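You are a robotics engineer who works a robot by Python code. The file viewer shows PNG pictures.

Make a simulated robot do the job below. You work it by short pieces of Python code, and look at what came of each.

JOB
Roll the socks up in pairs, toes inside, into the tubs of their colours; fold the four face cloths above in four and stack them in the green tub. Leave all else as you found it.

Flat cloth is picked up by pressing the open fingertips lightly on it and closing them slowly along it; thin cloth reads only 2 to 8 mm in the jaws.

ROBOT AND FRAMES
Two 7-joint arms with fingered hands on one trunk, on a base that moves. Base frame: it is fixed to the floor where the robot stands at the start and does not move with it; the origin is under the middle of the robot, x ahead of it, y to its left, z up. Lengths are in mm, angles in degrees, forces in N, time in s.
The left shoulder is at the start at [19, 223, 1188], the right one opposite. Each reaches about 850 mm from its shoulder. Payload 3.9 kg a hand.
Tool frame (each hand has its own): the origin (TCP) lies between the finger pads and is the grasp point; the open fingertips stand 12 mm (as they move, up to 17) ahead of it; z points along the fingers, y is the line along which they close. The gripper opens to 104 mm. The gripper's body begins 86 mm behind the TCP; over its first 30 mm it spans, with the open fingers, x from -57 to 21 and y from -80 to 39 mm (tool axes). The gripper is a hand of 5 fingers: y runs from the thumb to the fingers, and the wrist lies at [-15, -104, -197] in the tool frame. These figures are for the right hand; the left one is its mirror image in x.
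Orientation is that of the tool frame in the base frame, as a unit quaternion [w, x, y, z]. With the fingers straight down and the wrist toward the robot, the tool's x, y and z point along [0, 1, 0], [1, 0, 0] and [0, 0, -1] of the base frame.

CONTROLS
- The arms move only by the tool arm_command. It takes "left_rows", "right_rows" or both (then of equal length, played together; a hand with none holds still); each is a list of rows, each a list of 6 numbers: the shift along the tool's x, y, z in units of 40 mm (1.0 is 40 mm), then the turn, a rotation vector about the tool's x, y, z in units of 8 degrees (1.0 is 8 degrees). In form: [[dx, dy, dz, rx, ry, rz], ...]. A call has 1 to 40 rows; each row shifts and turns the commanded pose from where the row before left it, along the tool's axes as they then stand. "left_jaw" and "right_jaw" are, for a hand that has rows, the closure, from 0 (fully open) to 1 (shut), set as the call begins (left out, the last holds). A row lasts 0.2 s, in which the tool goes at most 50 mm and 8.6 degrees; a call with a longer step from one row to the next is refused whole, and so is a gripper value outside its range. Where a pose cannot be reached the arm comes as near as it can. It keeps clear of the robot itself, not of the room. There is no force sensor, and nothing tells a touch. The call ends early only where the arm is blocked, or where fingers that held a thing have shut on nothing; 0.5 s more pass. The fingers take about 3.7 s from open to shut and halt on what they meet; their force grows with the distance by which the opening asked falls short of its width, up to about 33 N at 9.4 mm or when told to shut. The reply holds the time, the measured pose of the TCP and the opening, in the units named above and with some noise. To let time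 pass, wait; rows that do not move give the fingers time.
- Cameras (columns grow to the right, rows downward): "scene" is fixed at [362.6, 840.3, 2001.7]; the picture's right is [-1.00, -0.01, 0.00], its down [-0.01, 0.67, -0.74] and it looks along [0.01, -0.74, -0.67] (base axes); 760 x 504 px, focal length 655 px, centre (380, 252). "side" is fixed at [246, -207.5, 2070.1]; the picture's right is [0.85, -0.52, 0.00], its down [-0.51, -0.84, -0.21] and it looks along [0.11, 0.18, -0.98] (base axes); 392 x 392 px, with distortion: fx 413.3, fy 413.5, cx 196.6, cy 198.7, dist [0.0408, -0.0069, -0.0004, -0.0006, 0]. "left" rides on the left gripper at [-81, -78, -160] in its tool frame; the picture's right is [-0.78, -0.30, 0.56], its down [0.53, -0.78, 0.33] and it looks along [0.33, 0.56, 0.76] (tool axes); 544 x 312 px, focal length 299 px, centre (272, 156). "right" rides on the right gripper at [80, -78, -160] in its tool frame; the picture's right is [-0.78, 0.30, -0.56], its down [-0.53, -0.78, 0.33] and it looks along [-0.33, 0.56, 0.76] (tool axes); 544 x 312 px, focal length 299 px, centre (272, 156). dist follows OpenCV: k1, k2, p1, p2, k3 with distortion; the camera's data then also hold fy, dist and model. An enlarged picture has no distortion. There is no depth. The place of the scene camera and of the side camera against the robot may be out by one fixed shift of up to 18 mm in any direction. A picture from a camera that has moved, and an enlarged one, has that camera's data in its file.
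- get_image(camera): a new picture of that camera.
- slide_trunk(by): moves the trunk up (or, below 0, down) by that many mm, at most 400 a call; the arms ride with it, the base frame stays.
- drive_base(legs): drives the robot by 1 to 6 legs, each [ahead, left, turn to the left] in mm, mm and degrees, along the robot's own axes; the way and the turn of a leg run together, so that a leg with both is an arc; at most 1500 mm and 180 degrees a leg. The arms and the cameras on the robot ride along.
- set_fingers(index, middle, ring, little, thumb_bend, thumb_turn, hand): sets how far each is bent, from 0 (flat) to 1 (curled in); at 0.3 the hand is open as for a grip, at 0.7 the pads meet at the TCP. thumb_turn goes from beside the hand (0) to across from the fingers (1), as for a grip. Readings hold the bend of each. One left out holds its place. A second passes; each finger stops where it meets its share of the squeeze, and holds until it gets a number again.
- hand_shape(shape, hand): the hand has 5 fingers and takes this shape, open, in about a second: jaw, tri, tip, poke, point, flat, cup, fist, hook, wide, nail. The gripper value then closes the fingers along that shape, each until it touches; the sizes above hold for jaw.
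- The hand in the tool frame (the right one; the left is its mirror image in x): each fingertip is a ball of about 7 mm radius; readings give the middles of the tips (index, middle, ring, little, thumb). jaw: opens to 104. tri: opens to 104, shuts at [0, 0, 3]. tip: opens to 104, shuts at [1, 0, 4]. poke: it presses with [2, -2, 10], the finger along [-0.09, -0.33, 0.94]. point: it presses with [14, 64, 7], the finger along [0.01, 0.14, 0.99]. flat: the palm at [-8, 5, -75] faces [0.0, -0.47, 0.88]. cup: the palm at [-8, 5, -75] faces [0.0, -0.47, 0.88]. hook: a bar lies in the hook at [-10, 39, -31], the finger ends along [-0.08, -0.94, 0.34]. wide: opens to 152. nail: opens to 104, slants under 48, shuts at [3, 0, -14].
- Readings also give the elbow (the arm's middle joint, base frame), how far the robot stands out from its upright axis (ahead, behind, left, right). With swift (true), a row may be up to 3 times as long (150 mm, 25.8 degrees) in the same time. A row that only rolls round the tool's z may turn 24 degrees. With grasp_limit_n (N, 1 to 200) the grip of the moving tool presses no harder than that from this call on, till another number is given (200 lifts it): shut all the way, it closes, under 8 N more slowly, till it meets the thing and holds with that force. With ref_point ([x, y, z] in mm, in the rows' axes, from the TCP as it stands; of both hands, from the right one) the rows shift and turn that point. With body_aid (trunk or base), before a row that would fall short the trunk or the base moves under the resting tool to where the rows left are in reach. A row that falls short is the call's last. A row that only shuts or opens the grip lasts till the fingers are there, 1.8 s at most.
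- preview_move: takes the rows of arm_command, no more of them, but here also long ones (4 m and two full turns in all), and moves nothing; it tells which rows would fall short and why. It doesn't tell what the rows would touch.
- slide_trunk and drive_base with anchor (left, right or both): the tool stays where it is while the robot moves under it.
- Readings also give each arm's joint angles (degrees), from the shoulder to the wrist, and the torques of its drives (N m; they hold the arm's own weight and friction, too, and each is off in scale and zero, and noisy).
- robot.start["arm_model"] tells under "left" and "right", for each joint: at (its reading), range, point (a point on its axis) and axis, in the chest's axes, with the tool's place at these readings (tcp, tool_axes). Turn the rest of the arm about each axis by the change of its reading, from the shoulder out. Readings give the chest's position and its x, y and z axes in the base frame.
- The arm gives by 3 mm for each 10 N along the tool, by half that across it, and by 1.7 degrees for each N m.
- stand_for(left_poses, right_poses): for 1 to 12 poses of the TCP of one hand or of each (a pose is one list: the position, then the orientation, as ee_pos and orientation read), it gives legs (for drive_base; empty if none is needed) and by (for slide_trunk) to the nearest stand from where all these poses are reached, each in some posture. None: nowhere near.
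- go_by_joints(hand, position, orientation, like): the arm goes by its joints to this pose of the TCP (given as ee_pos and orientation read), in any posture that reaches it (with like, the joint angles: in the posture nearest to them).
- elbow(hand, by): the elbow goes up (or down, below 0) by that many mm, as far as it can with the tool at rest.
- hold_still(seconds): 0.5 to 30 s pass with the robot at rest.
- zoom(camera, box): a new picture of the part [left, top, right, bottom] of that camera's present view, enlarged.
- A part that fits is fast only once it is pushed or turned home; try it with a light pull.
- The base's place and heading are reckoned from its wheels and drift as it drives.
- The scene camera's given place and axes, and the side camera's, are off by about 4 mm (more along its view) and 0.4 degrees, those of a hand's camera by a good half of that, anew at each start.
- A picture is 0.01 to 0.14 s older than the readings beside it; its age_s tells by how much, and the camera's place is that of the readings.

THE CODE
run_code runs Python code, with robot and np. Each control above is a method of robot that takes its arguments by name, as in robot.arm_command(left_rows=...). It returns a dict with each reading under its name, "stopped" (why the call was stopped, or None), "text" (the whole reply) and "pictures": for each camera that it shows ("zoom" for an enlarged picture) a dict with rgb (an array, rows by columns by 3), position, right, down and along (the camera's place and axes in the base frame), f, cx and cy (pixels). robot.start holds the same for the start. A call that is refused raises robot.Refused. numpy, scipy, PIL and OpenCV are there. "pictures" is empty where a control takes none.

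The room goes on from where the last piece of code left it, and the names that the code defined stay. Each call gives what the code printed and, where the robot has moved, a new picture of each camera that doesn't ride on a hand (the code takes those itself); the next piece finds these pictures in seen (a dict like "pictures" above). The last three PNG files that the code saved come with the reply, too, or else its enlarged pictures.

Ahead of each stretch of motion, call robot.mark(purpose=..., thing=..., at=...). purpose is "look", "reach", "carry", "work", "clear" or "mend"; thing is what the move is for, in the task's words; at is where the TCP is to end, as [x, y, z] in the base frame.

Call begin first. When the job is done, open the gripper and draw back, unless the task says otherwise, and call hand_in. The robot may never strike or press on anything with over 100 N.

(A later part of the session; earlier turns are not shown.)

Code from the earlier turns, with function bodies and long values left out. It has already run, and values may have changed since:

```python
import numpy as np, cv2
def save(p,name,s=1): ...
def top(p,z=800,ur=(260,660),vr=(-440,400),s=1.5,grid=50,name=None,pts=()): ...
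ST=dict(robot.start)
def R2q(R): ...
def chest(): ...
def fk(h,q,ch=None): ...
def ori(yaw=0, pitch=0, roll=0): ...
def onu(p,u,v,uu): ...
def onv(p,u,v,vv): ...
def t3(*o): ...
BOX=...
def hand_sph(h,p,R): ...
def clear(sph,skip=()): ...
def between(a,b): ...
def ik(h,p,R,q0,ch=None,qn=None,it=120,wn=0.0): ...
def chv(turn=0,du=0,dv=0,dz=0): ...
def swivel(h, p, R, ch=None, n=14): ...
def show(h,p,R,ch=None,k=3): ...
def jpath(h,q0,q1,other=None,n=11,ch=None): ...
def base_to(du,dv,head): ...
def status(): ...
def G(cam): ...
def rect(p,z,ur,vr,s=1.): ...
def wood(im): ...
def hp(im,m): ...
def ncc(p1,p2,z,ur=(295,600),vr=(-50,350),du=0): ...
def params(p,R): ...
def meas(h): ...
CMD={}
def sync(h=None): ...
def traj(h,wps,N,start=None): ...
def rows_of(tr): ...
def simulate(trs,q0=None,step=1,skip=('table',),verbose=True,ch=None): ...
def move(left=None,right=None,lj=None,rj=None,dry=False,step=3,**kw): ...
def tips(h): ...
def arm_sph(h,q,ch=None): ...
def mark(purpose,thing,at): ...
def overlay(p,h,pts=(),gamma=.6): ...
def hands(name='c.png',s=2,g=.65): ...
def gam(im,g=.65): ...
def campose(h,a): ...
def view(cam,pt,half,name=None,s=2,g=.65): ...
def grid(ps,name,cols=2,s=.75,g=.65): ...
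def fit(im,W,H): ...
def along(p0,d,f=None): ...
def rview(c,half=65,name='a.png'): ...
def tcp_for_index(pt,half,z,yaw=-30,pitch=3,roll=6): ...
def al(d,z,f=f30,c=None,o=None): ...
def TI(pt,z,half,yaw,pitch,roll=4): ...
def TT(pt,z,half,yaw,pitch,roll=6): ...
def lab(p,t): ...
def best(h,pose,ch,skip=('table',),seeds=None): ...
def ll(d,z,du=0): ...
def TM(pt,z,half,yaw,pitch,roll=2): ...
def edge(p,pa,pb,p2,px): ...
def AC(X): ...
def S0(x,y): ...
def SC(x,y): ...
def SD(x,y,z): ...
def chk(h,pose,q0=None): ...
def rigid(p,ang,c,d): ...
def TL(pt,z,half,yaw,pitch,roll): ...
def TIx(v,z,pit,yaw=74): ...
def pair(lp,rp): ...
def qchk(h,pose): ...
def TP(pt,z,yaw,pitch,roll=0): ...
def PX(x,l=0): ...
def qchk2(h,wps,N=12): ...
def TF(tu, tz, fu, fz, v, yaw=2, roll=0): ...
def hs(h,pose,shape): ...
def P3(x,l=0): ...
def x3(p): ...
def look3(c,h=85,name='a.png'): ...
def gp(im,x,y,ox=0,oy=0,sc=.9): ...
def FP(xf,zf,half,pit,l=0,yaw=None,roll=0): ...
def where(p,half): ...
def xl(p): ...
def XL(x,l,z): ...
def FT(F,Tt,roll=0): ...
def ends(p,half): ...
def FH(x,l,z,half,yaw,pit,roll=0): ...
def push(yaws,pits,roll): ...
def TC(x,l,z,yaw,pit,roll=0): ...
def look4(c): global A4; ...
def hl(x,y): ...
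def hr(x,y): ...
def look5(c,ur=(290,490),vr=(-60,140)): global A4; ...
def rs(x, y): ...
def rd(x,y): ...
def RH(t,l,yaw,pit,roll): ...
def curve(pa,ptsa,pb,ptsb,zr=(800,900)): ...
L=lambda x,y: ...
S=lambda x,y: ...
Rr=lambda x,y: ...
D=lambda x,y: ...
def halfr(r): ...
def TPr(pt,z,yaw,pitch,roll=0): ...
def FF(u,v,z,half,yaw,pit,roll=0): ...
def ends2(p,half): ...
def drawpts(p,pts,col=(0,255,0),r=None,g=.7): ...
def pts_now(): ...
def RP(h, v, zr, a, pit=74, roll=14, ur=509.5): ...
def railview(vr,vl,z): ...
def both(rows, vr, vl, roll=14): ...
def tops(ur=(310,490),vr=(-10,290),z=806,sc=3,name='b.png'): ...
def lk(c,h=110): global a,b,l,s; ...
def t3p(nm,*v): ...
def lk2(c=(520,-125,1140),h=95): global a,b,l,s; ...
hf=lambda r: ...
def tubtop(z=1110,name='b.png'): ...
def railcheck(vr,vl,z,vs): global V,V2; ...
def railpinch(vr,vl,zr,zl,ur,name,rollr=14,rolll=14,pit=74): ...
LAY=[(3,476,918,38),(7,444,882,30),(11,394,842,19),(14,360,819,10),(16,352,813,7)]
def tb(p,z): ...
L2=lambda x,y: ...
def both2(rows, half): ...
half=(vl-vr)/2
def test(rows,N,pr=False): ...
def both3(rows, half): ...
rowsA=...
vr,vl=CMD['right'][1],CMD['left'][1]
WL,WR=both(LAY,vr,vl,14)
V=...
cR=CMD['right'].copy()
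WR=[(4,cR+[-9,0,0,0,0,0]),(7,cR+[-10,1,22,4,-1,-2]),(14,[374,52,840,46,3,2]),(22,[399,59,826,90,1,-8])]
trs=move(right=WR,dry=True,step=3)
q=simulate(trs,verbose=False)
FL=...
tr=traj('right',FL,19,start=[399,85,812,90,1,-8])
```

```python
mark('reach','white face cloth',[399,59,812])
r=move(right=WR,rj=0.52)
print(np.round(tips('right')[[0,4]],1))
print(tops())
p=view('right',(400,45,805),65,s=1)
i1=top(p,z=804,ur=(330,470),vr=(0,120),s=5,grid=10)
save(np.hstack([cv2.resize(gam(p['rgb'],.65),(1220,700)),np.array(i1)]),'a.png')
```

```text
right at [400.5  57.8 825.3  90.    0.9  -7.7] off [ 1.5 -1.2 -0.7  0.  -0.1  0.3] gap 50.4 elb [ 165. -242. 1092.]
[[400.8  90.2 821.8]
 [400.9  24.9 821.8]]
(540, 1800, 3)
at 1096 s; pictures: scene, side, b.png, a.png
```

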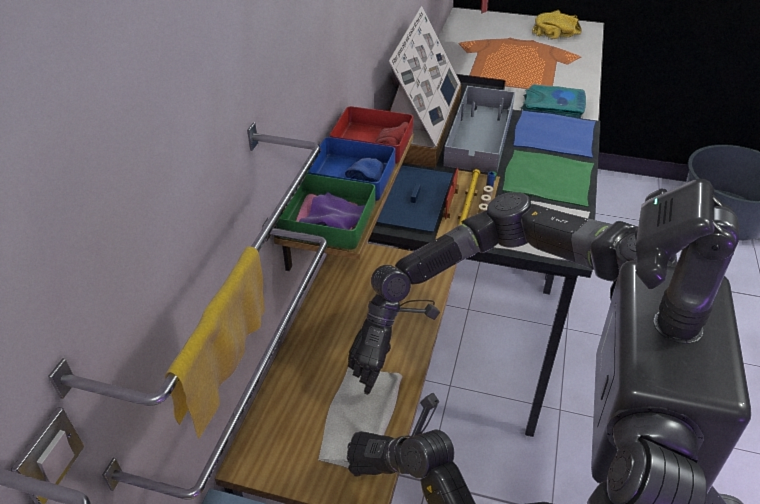

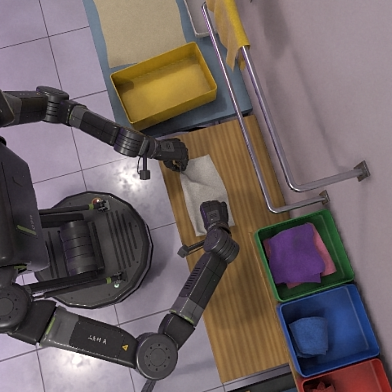

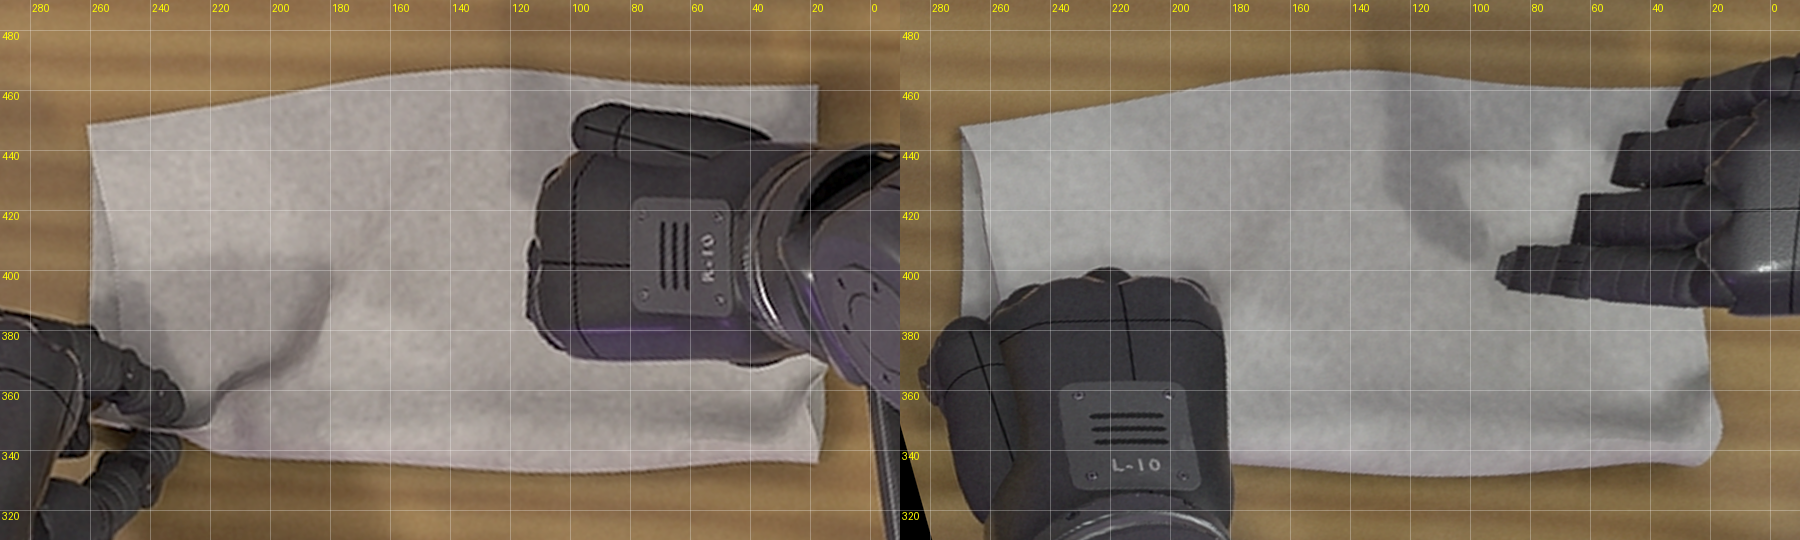

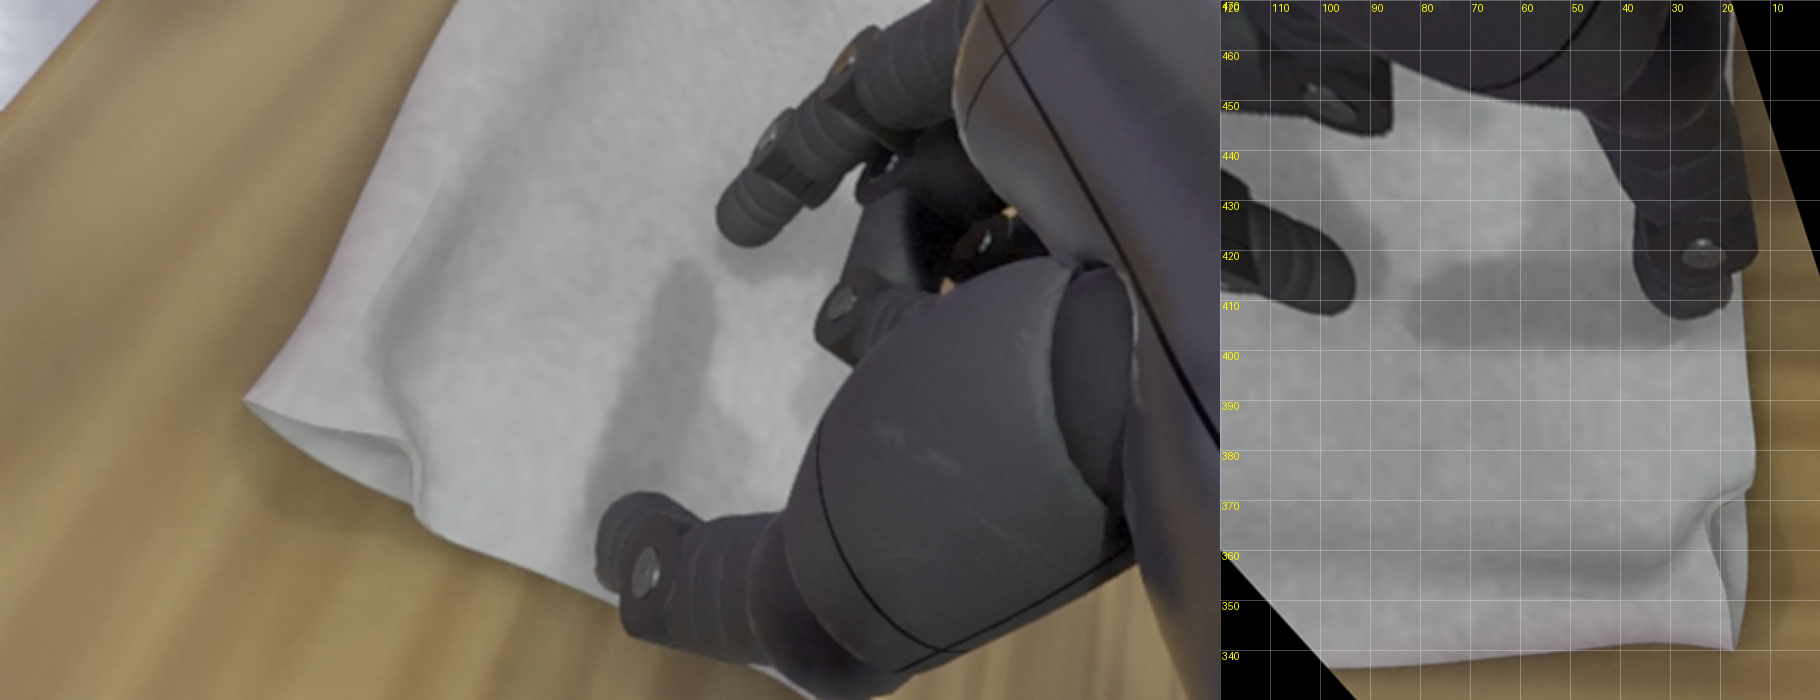

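```python
r=move(right=[(4,[399,58.5,811.5,90,1,-8])])
print(np.round(tips('right')[[0,4]],1))
mark('work','white face cloth',[399,86,812])
r=move(right=[(1,[399,59,811.5,90,1,-8]),(14,[399,84,811.7,90,1,-8]),(16,[399,86,812,90,1,-8])],rj=1,grasp_limit_n=7)
print(np.round(tips('right')[[0,4]],1))
V=[view('right',(400,80,810),45,s=1),view('side',(400,110,810),140,s=1),view('right',(400,80,810),90,s=1),view('left',(400,110,810),100,s=1)]
grid(V,'a.png',cols=2,s=.9)
```

```text
right at [ 4.004e+02  5.710e+01  8.132e+02  8.990e+01  8.000e-01 -7.800e+00] off [ 1.4 -1.4  1.7 -0.1 -0.2  0.2] gap 50.4 elb [ 164. -239. 1086.]
[[400.8  89.4 809.7]
 [400.7  23.4 810.2]]
right at [400.9  83.7 813.5  89.9   0.9  -7.9] off [ 1.9 -2.3  1.5 -0.1 -0.1  0.1] gap 0.0 elb [ 174. -224. 1087.]
[[398.3  83.4 809.8]
 [405.8  76.2 809.6]]
at 1104 s; pictures: scene, side, a.png
```

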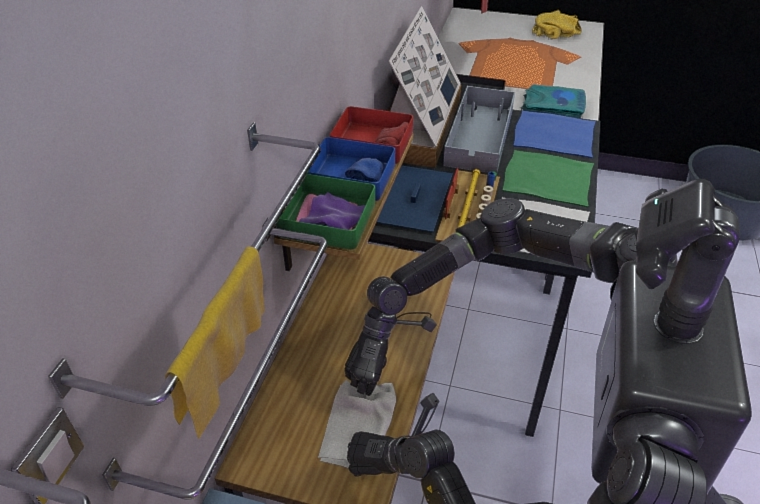

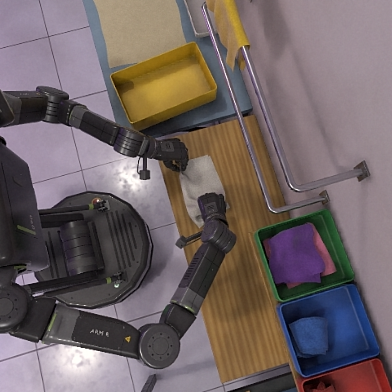

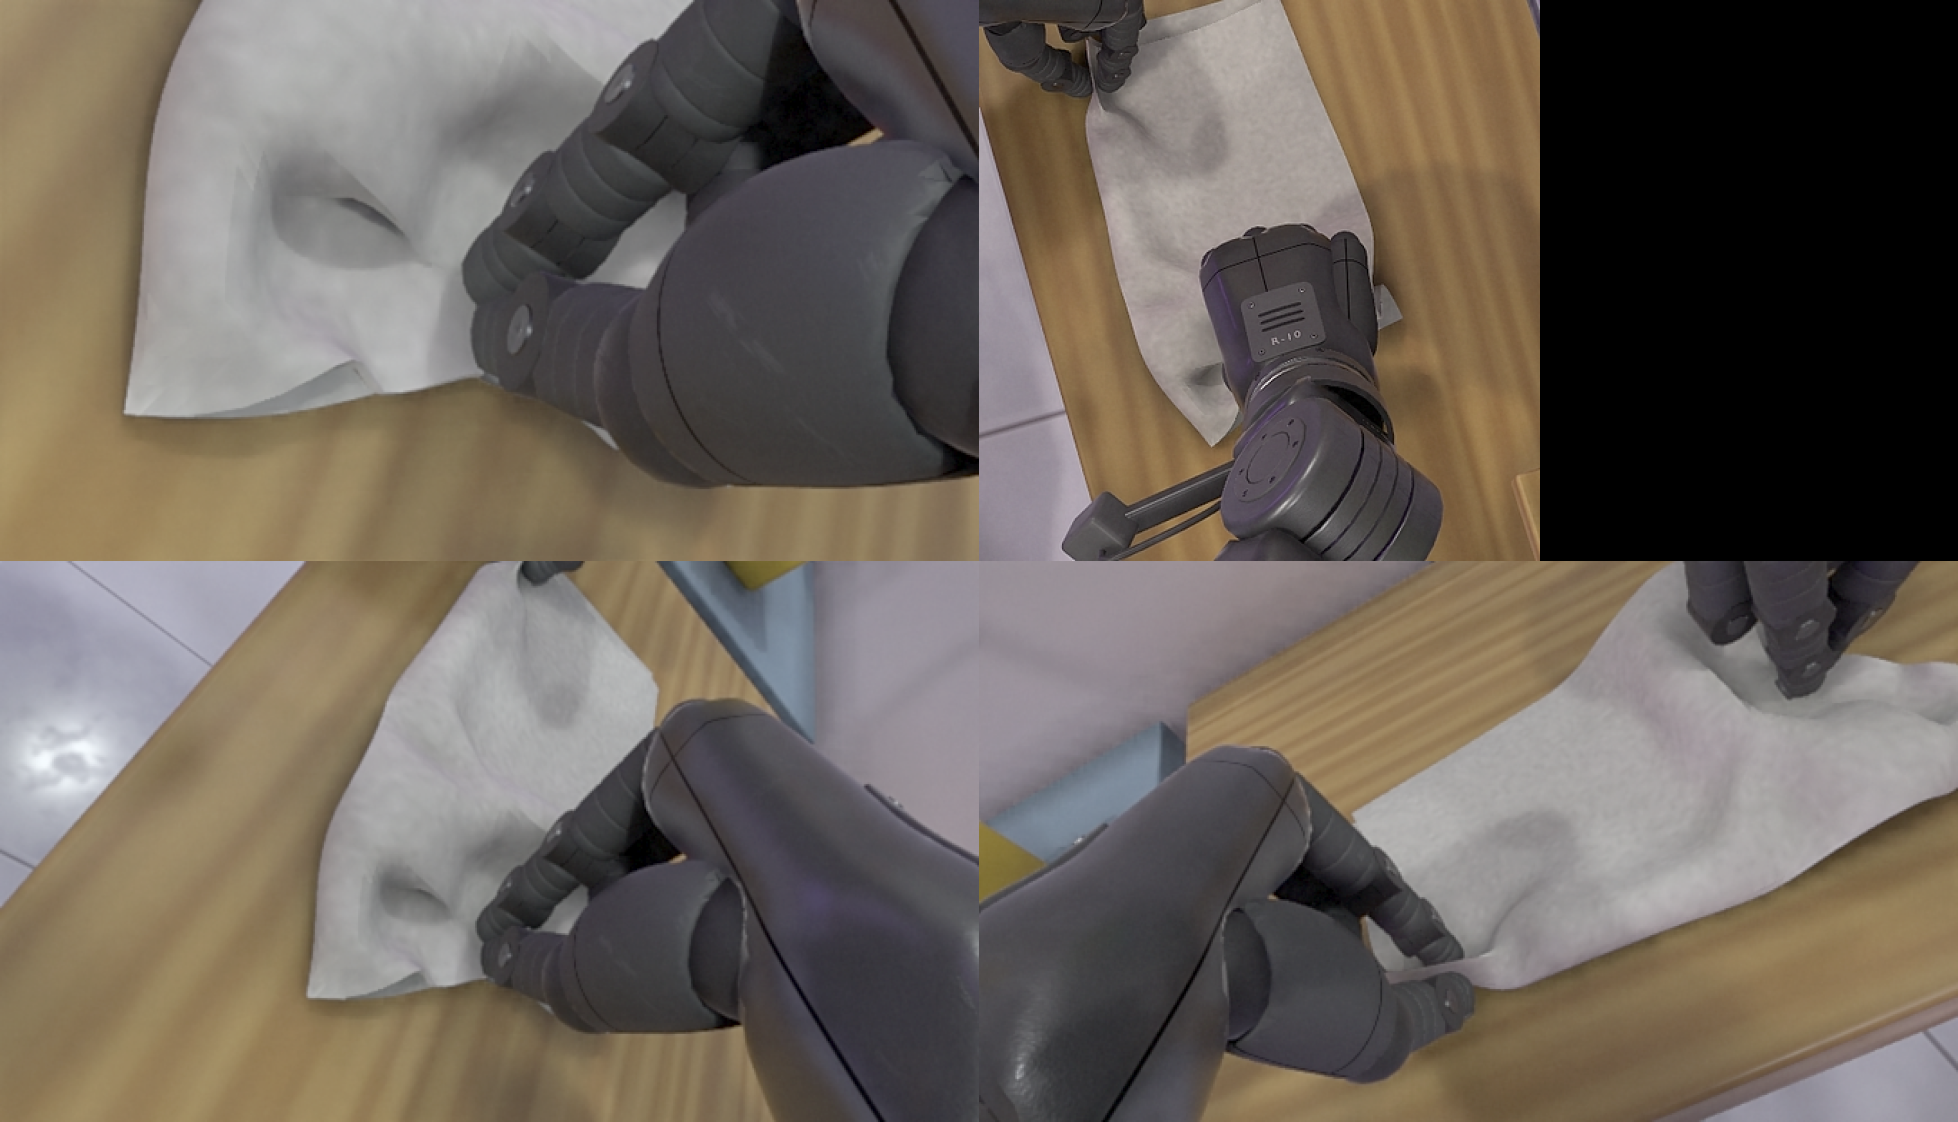

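```python
print(tops())
print(ST['right_fingertips'],ST['right_bend'])
```

```text
(540, 1800, 3)
[[3.1, -0.3, 3.3], [-8.0, -1.3, -58.9], [-24.3, -4.9, -66.0], [-37.5, -4.9, -71.1], [-4.3, -7.5, 4.4]] [0.71, 1.0, 1.0, 1.0, 0.7, 1.0]
at 1104 s; pictures: b.png
```

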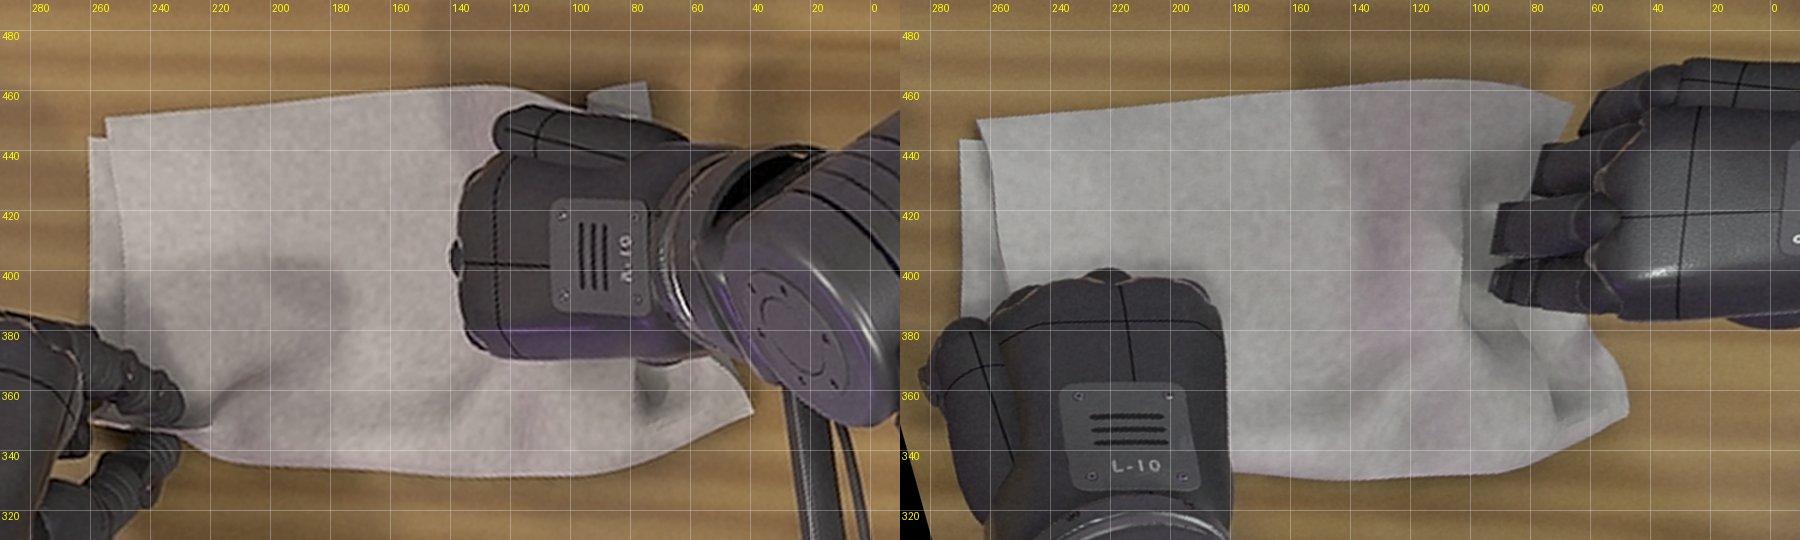

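```python
W=[(2,TT((402,71),807.8,11,90,7,-8)),(5,TT((401,53),807.8,19,90,10,-8)),(9,TT((399.5,29),807.8,30,90,8,-8)),(11,TT((399,25),807.8,32.5,90,4,-8)),(14,TT((399,25),807.8,32.5,90,-1,-8))]
print(np.round(W[0][1],1),np.round(W[-1][1],1))
mark('mend','white face cloth',W[-1][1])
r=move(right=W,rj=0.52)
print(np.round(tips('right')[[0,4]],1),ST['right_fingertips'])
print(tops())
p=view('right',(400,45,805),65,s=1)
i1=top(p,z=804,ur=(330,470),vr=(0,120),s=5,grid=10)
save(np.hstack([cv2.resize(gam(p['rgb'],.65),(1220,700)),np.array(i1)]),'a.png')
```

```text
[401.6  81.5 812.3  90.    7.   -8. ] [398.6  57.6 810.4  90.   -1.   -8. ]
right at [400.4  56.9 813.   90.1  -0.9  -8.1] off [ 1.8 -0.7  2.6  0.1  0.1 -0.1] gap 52.1 elb [ 168. -237. 1091.]
[[401.1  88.5 809.3]
 [400.3  21.3 810.8]] [[-0.3, 31.7, 3.3], [-7.8, -3.5, -47.2], [-25.1, -7.6, -56.7], [-36.9, -9.1, -61.9], [0.6, -35.5, 2.7]]
(540, 1800, 3)
at 1107 s; pictures: scene, side, b.png, a.png
```

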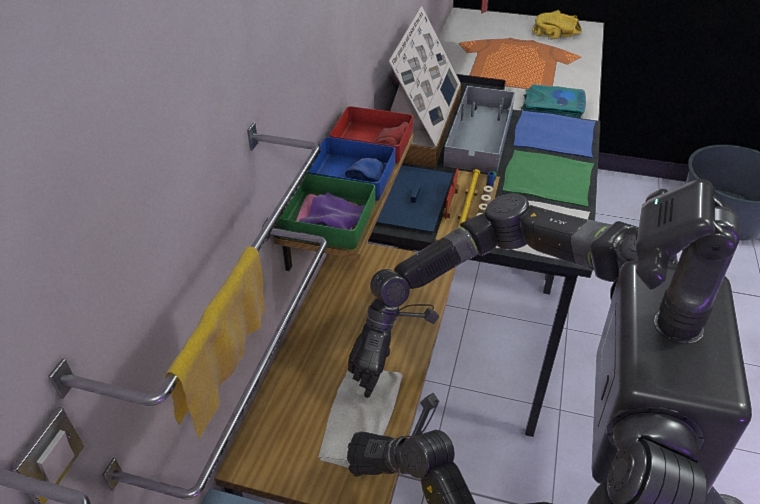

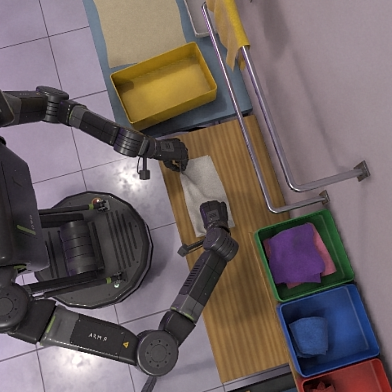

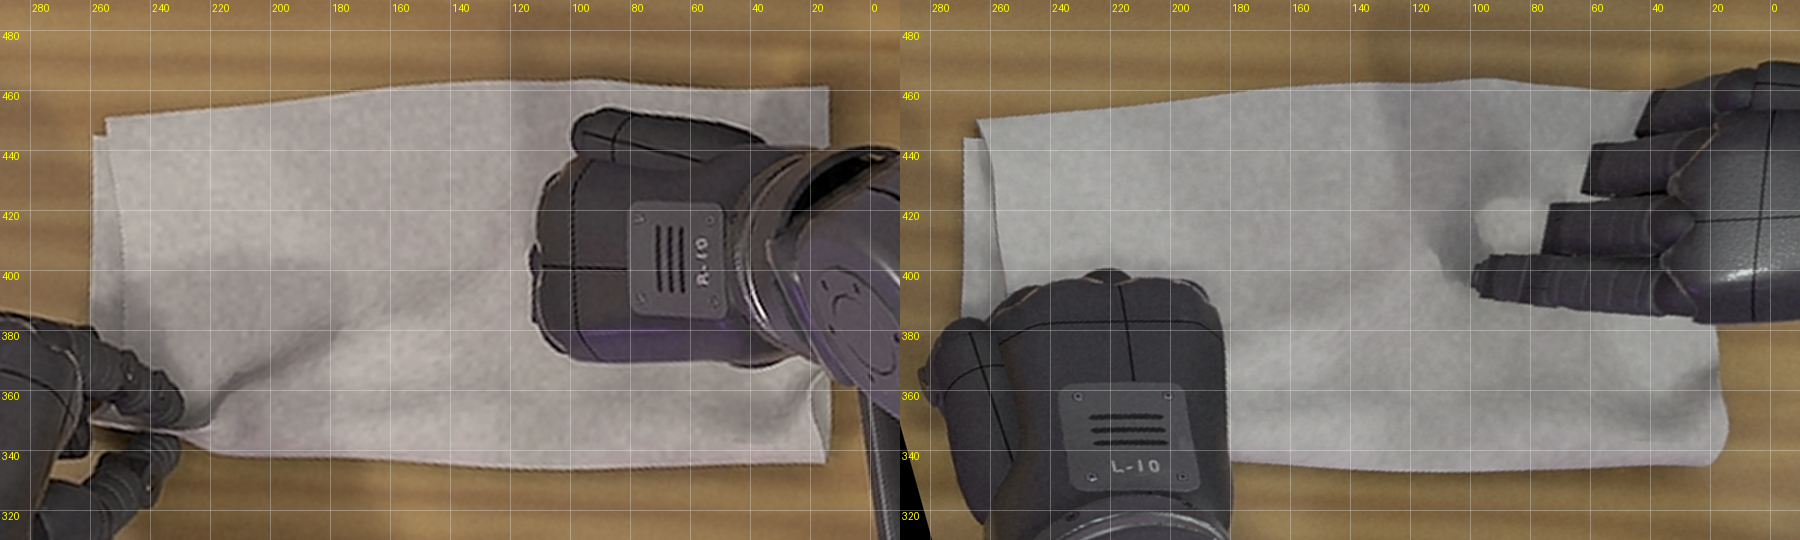

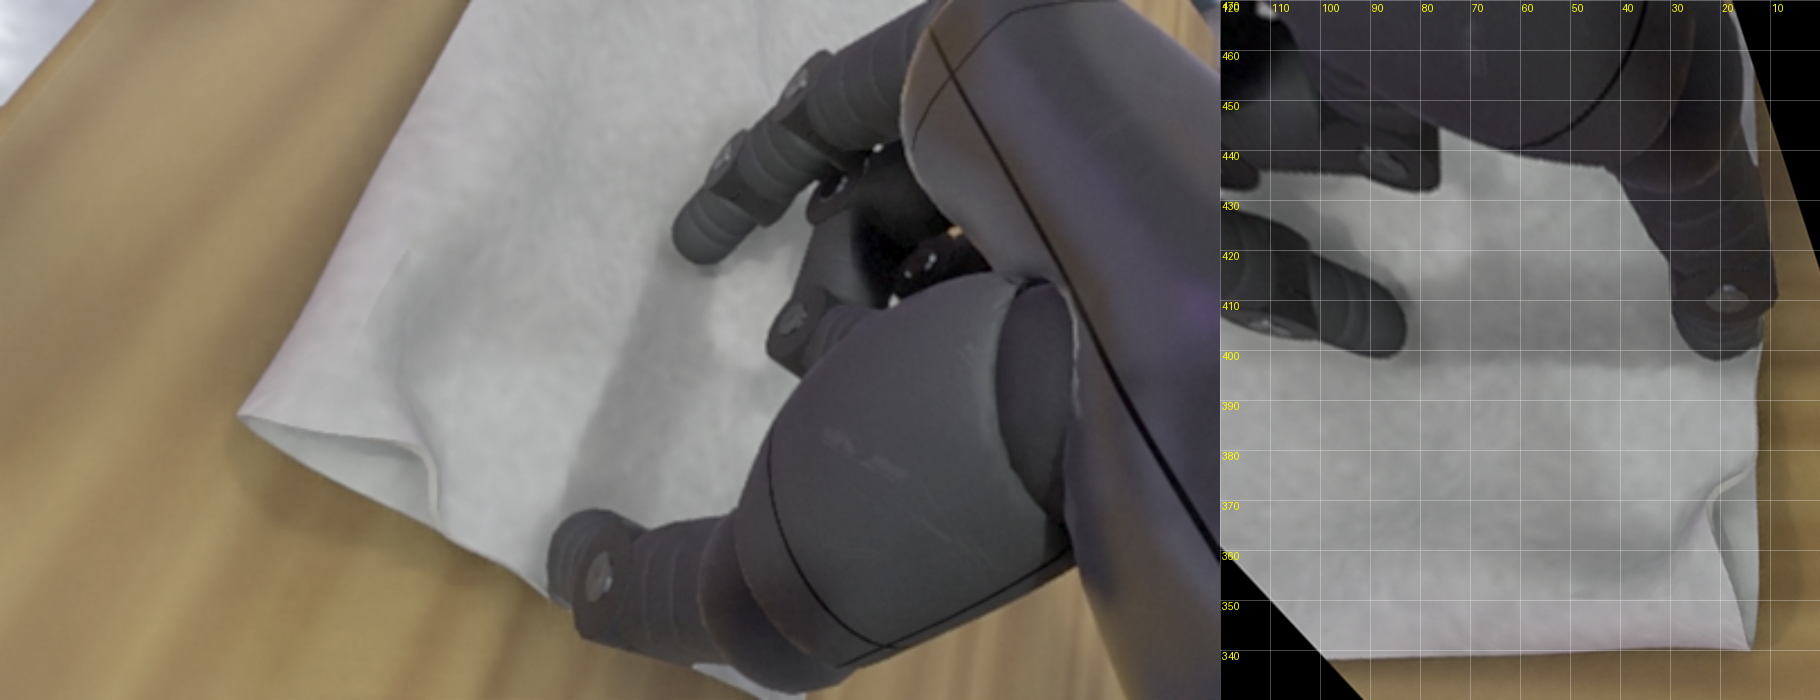

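```python
mark('work','white face cloth',[399,85,811])
r=move(right=[(1,[398.6,58,810.4,90,-0.7,-8]),(7,[398.6,70,810.4,90,-1.3,-8]),(14,[398.6,83,810.8,90,-2.5,-8]),(16,[398.6,85,811.2,90,-2.5,-8])],rj=1,grasp_limit_n=7)
print(np.round(tips('right')[[0,4]],1),ST['right_fingertips'])
V=[view('right',(400,80,810),45,s=1),view('side',(400,110,810),140,s=1),view('right',(400,80,810),90,s=1),view('left',(400,110,810),100,s=1)]
grid(V,'a.png',cols=2,s=.9)
```

```text
right at [400.2  83.8 813.2  89.8  -2.1  -8.2] off [ 1.6 -1.2  2.  -0.2  0.4 -0.2] gap 50.6 elb [ 179. -221. 1092.]
[[401.  116.6 807. ]
 [401.1  51.9 811.1]] [[0.0, 33.0, 5.0], [-7.8, -3.5, -47.2], [-25.1, -7.6, -56.7], [-36.9, -9.1, -61.9], [-0.5, -31.8, 3.4]]
at 1111 s; pictures: scene, side, a.png
```

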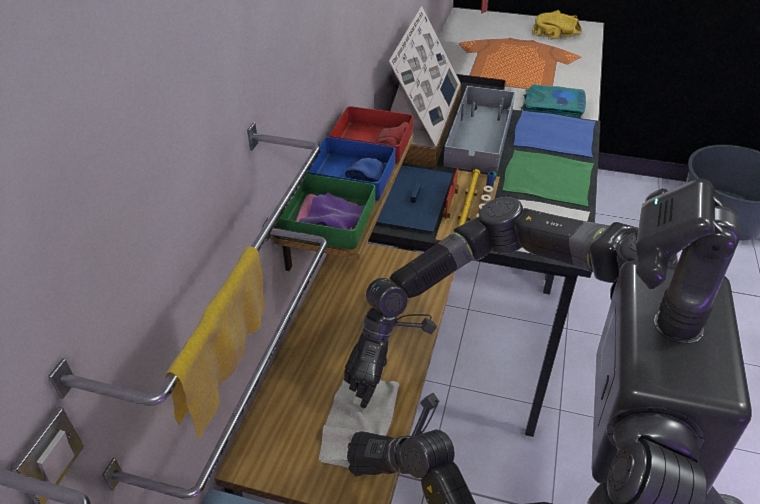

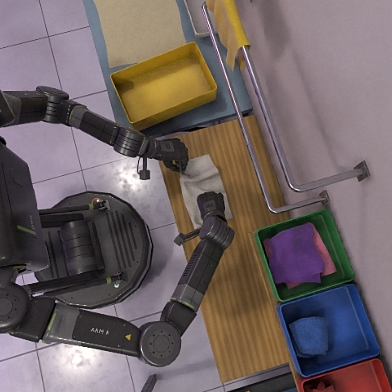

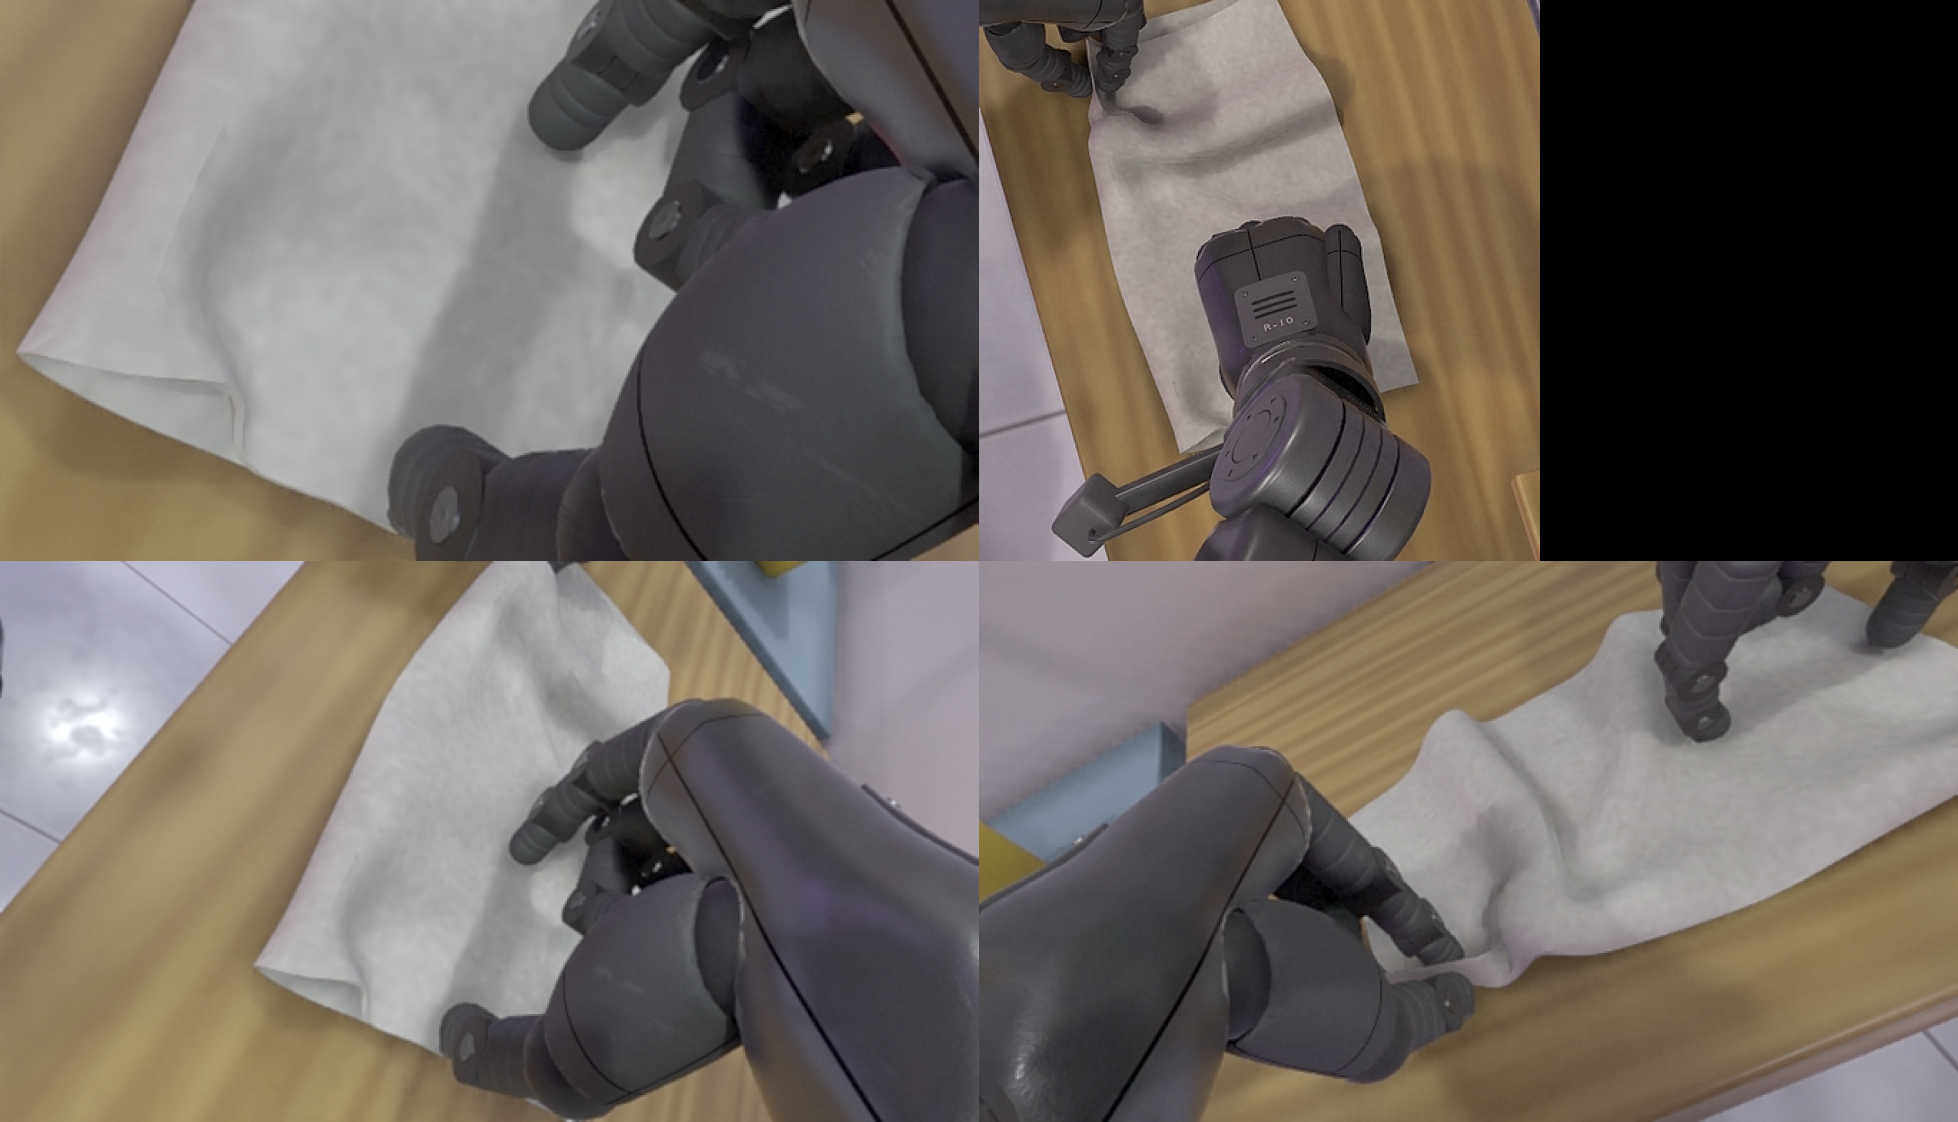

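```python
r=move(right=[(2,[398.6,85,811,90,-1,-8]),(8,[398.6,85,811,90,-1.5,-8]),(12,[398.6,85,811.4,90,-2,-8])],rj=1,grasp_limit_n=16)
print(np.round(tips('right')[[0,4]],1),ST['right_fingertips'])
V=[view('right',(400,80,810),45,s=1),view('side',(400,110,810),140,s=1),view('right',(400,80,810),90,s=1),view('left',(400,110,810),100,s=1)]
grid(V,'a.png',cols=2,s=.9)
```

```text
right at [400.   84.1 813.2  89.8  -1.7  -8. ] off [ 1.4 -0.9  1.8 -0.2  0.3  0. ] gap 50.4 elb [ 178. -221. 1090.]
[[400.7 116.6 809. ]
 [400.   50.5 811.4]] [[-0.2, 32.6, 3.3], [-7.8, -3.5, -47.2], [-25.1, -7.6, -56.7], [-36.9, -9.1, -61.9], [0.3, -33.6, 2.8]]
at 1113 s; pictures: scene, side, a.png
```

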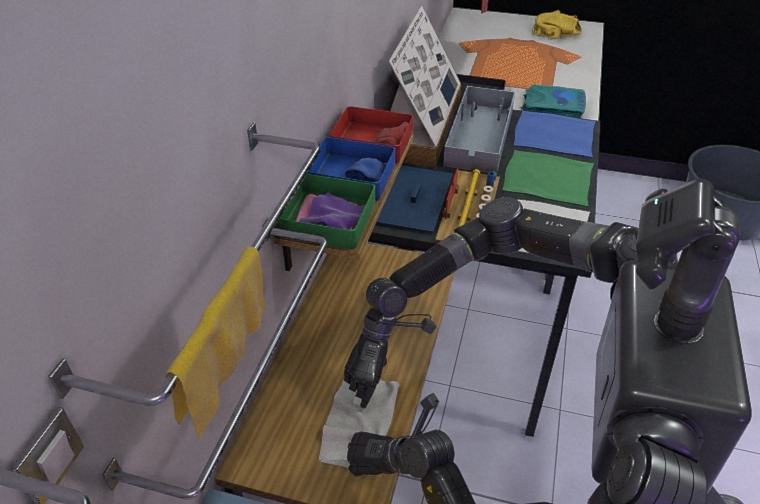

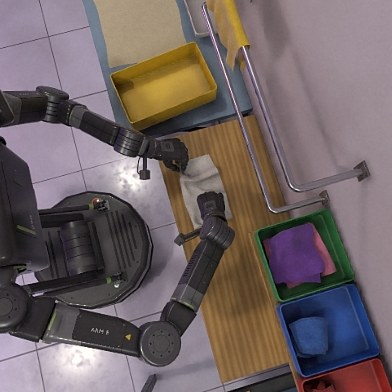

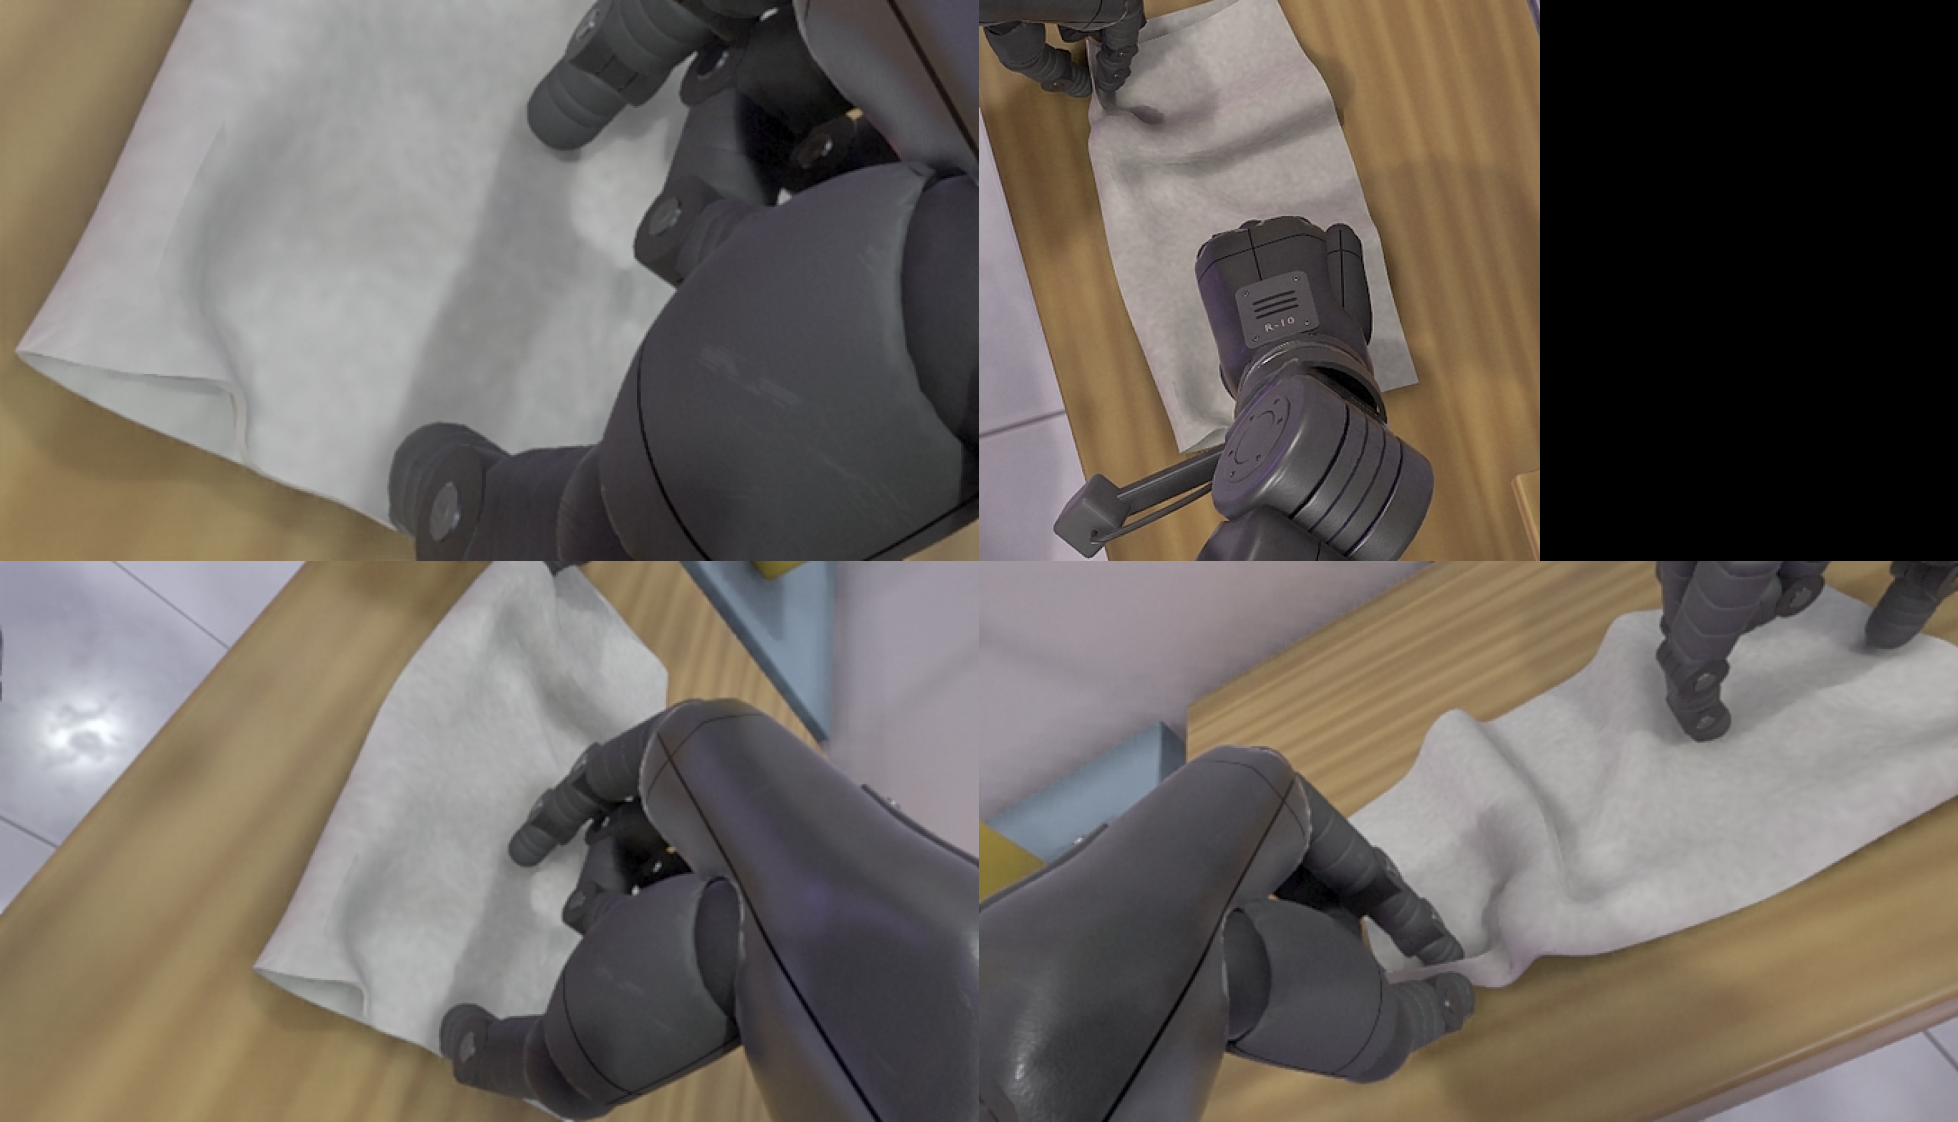

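```python
r=move(right=[(3,[398.6,85,812.3,90,-0.6,-8]),(8,[398.6,85,812.3,90,-0.8,-8])],rj=1,grasp_limit_n=7)
print(np.round(tips('right')[[0,4]],1),ST['right_fingertips'])
V=[view('right',(400,80,810),45,s=1),view('left',(400,110,810),100,s=1)]
grid(V,'a.png',cols=2,s=.9)
```

```text
right at [ 3.992e+02  8.400e+01  8.131e+02  8.990e+01 -8.000e-01 -7.700e+00] off [ 0.6 -1.   0.8 -0.1 -0.   0.3] gap 49.7 elb [ 176. -222. 1088.]
[[399.9 116.6 809.4]
 [400.7  52.  811. ]] [[-0.2, 32.6, 3.3], [-7.8, -3.5, -47.2], [-25.1, -7.6, -56.7], [-36.9, -9.1, -61.9], [-1.2, -32.0, 2.7]]
at 1115 s; pictures: scene, side, a.png
```

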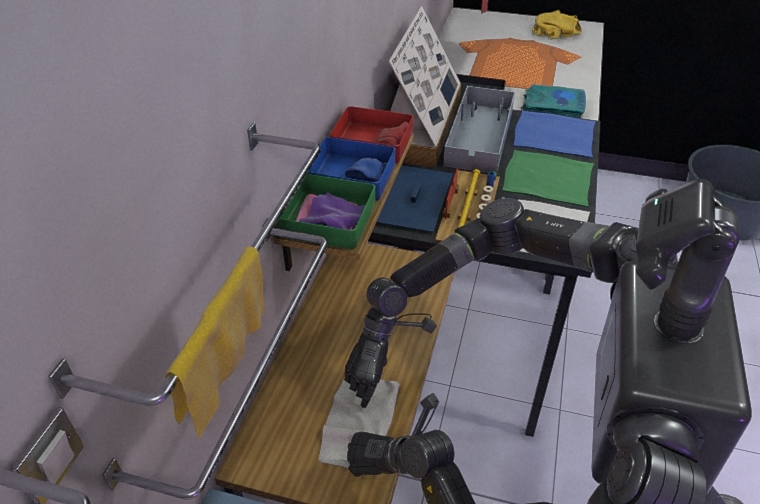

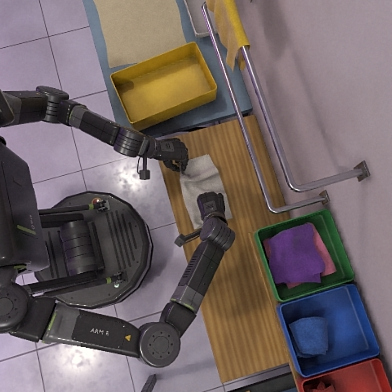

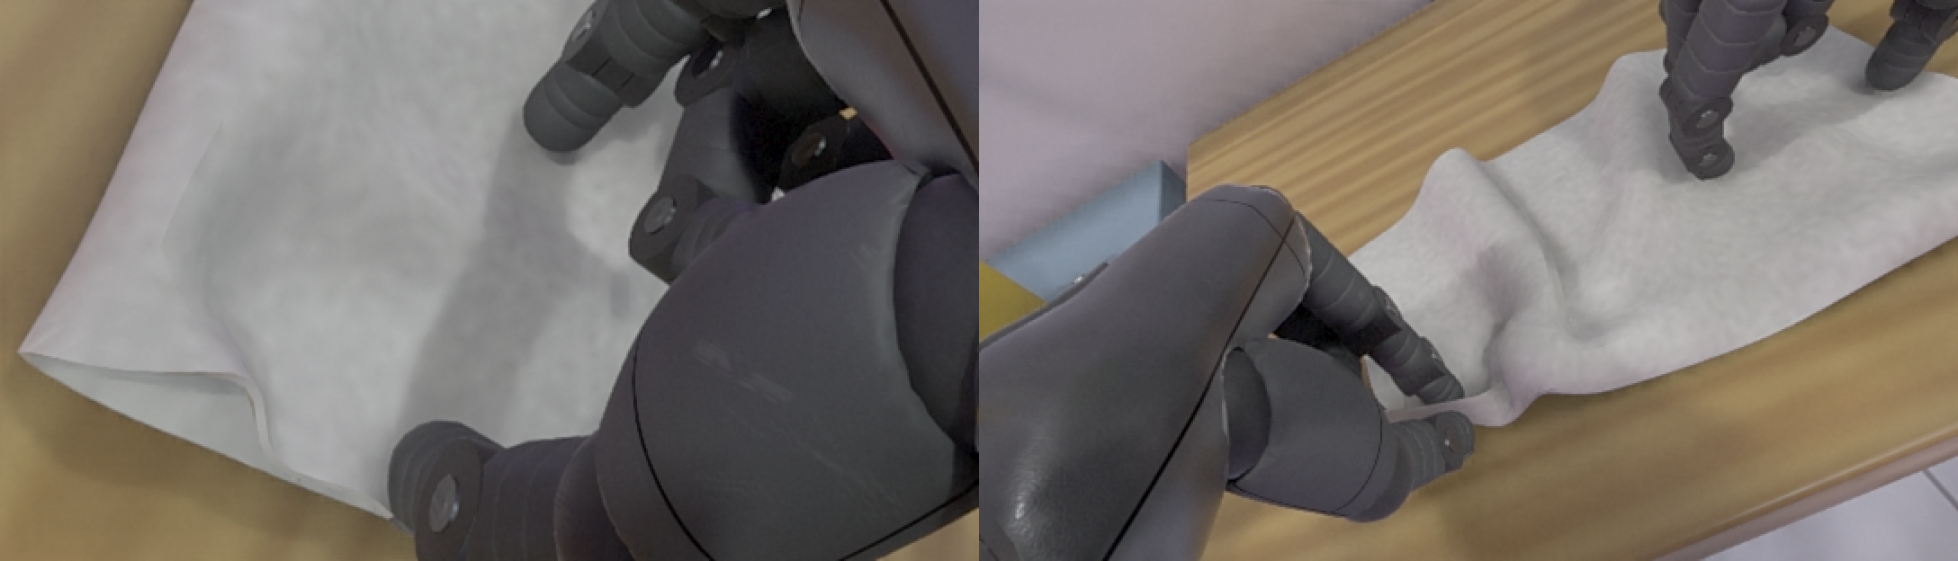

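```python
r=move(right=[(2,[398.6,85,812.2,90,-0.3,-8])],rj=0.485)
print(np.round(tips('right')[[0,4]],1),ST['right_fingertips'])
r=move(right=[(8,[398.6,85,812.0,90,-0.6,-8]),(15,[398.6,85,812.0,90,-1.5,-8])],rj=1,grasp_limit_n=7)
print(np.round(tips('right')[[0,4]],1),ST['right_fingertips'])
V=[view('right',(400,80,810),45,s=1),view('side',(400,110,810),140,s=1),view('right',(400,80,810),90,s=1),view('left',(400,110,810),100,s=1)]
grid(V,'a.png',cols=2,s=.9)
```

```text
right at [ 3.994e+02  8.410e+01  8.128e+02  8.990e+01 -8.000e-01 -7.700e+00] off [ 0.8 -0.9  0.6 -0.1 -0.5  0.3] gap 52.3 elb [ 176. -222. 1088.]
[[399.7 116.5 808.2]
 [400.3  49.9 809.9]] [[0.3, 32.5, 4.1], [-7.8, -3.5, -47.2], [-25.1, -7.6, -56.7], [-36.9, -9.1, -61.9], [-0.5, -34.1, 3.5]]
right at [399.3  83.4 813.3  89.8  -1.7  -8.2] off [ 0.7 -1.6  1.3 -0.2 -0.2 -0.2] gap 0.0 elb [ 177. -222. 1090.]
[[397.4  85.7 808.7]
 [399.7  71.3 810.1]] [[2.6, 2.4, 4.2], [-8.2, -2.0, -58.8], [-25.4, -4.2, -65.6], [-37.6, -5.9, -70.1], [0.1, -12.0, 3.6]]
at 1121 s; pictures: scene, side, a.png
```

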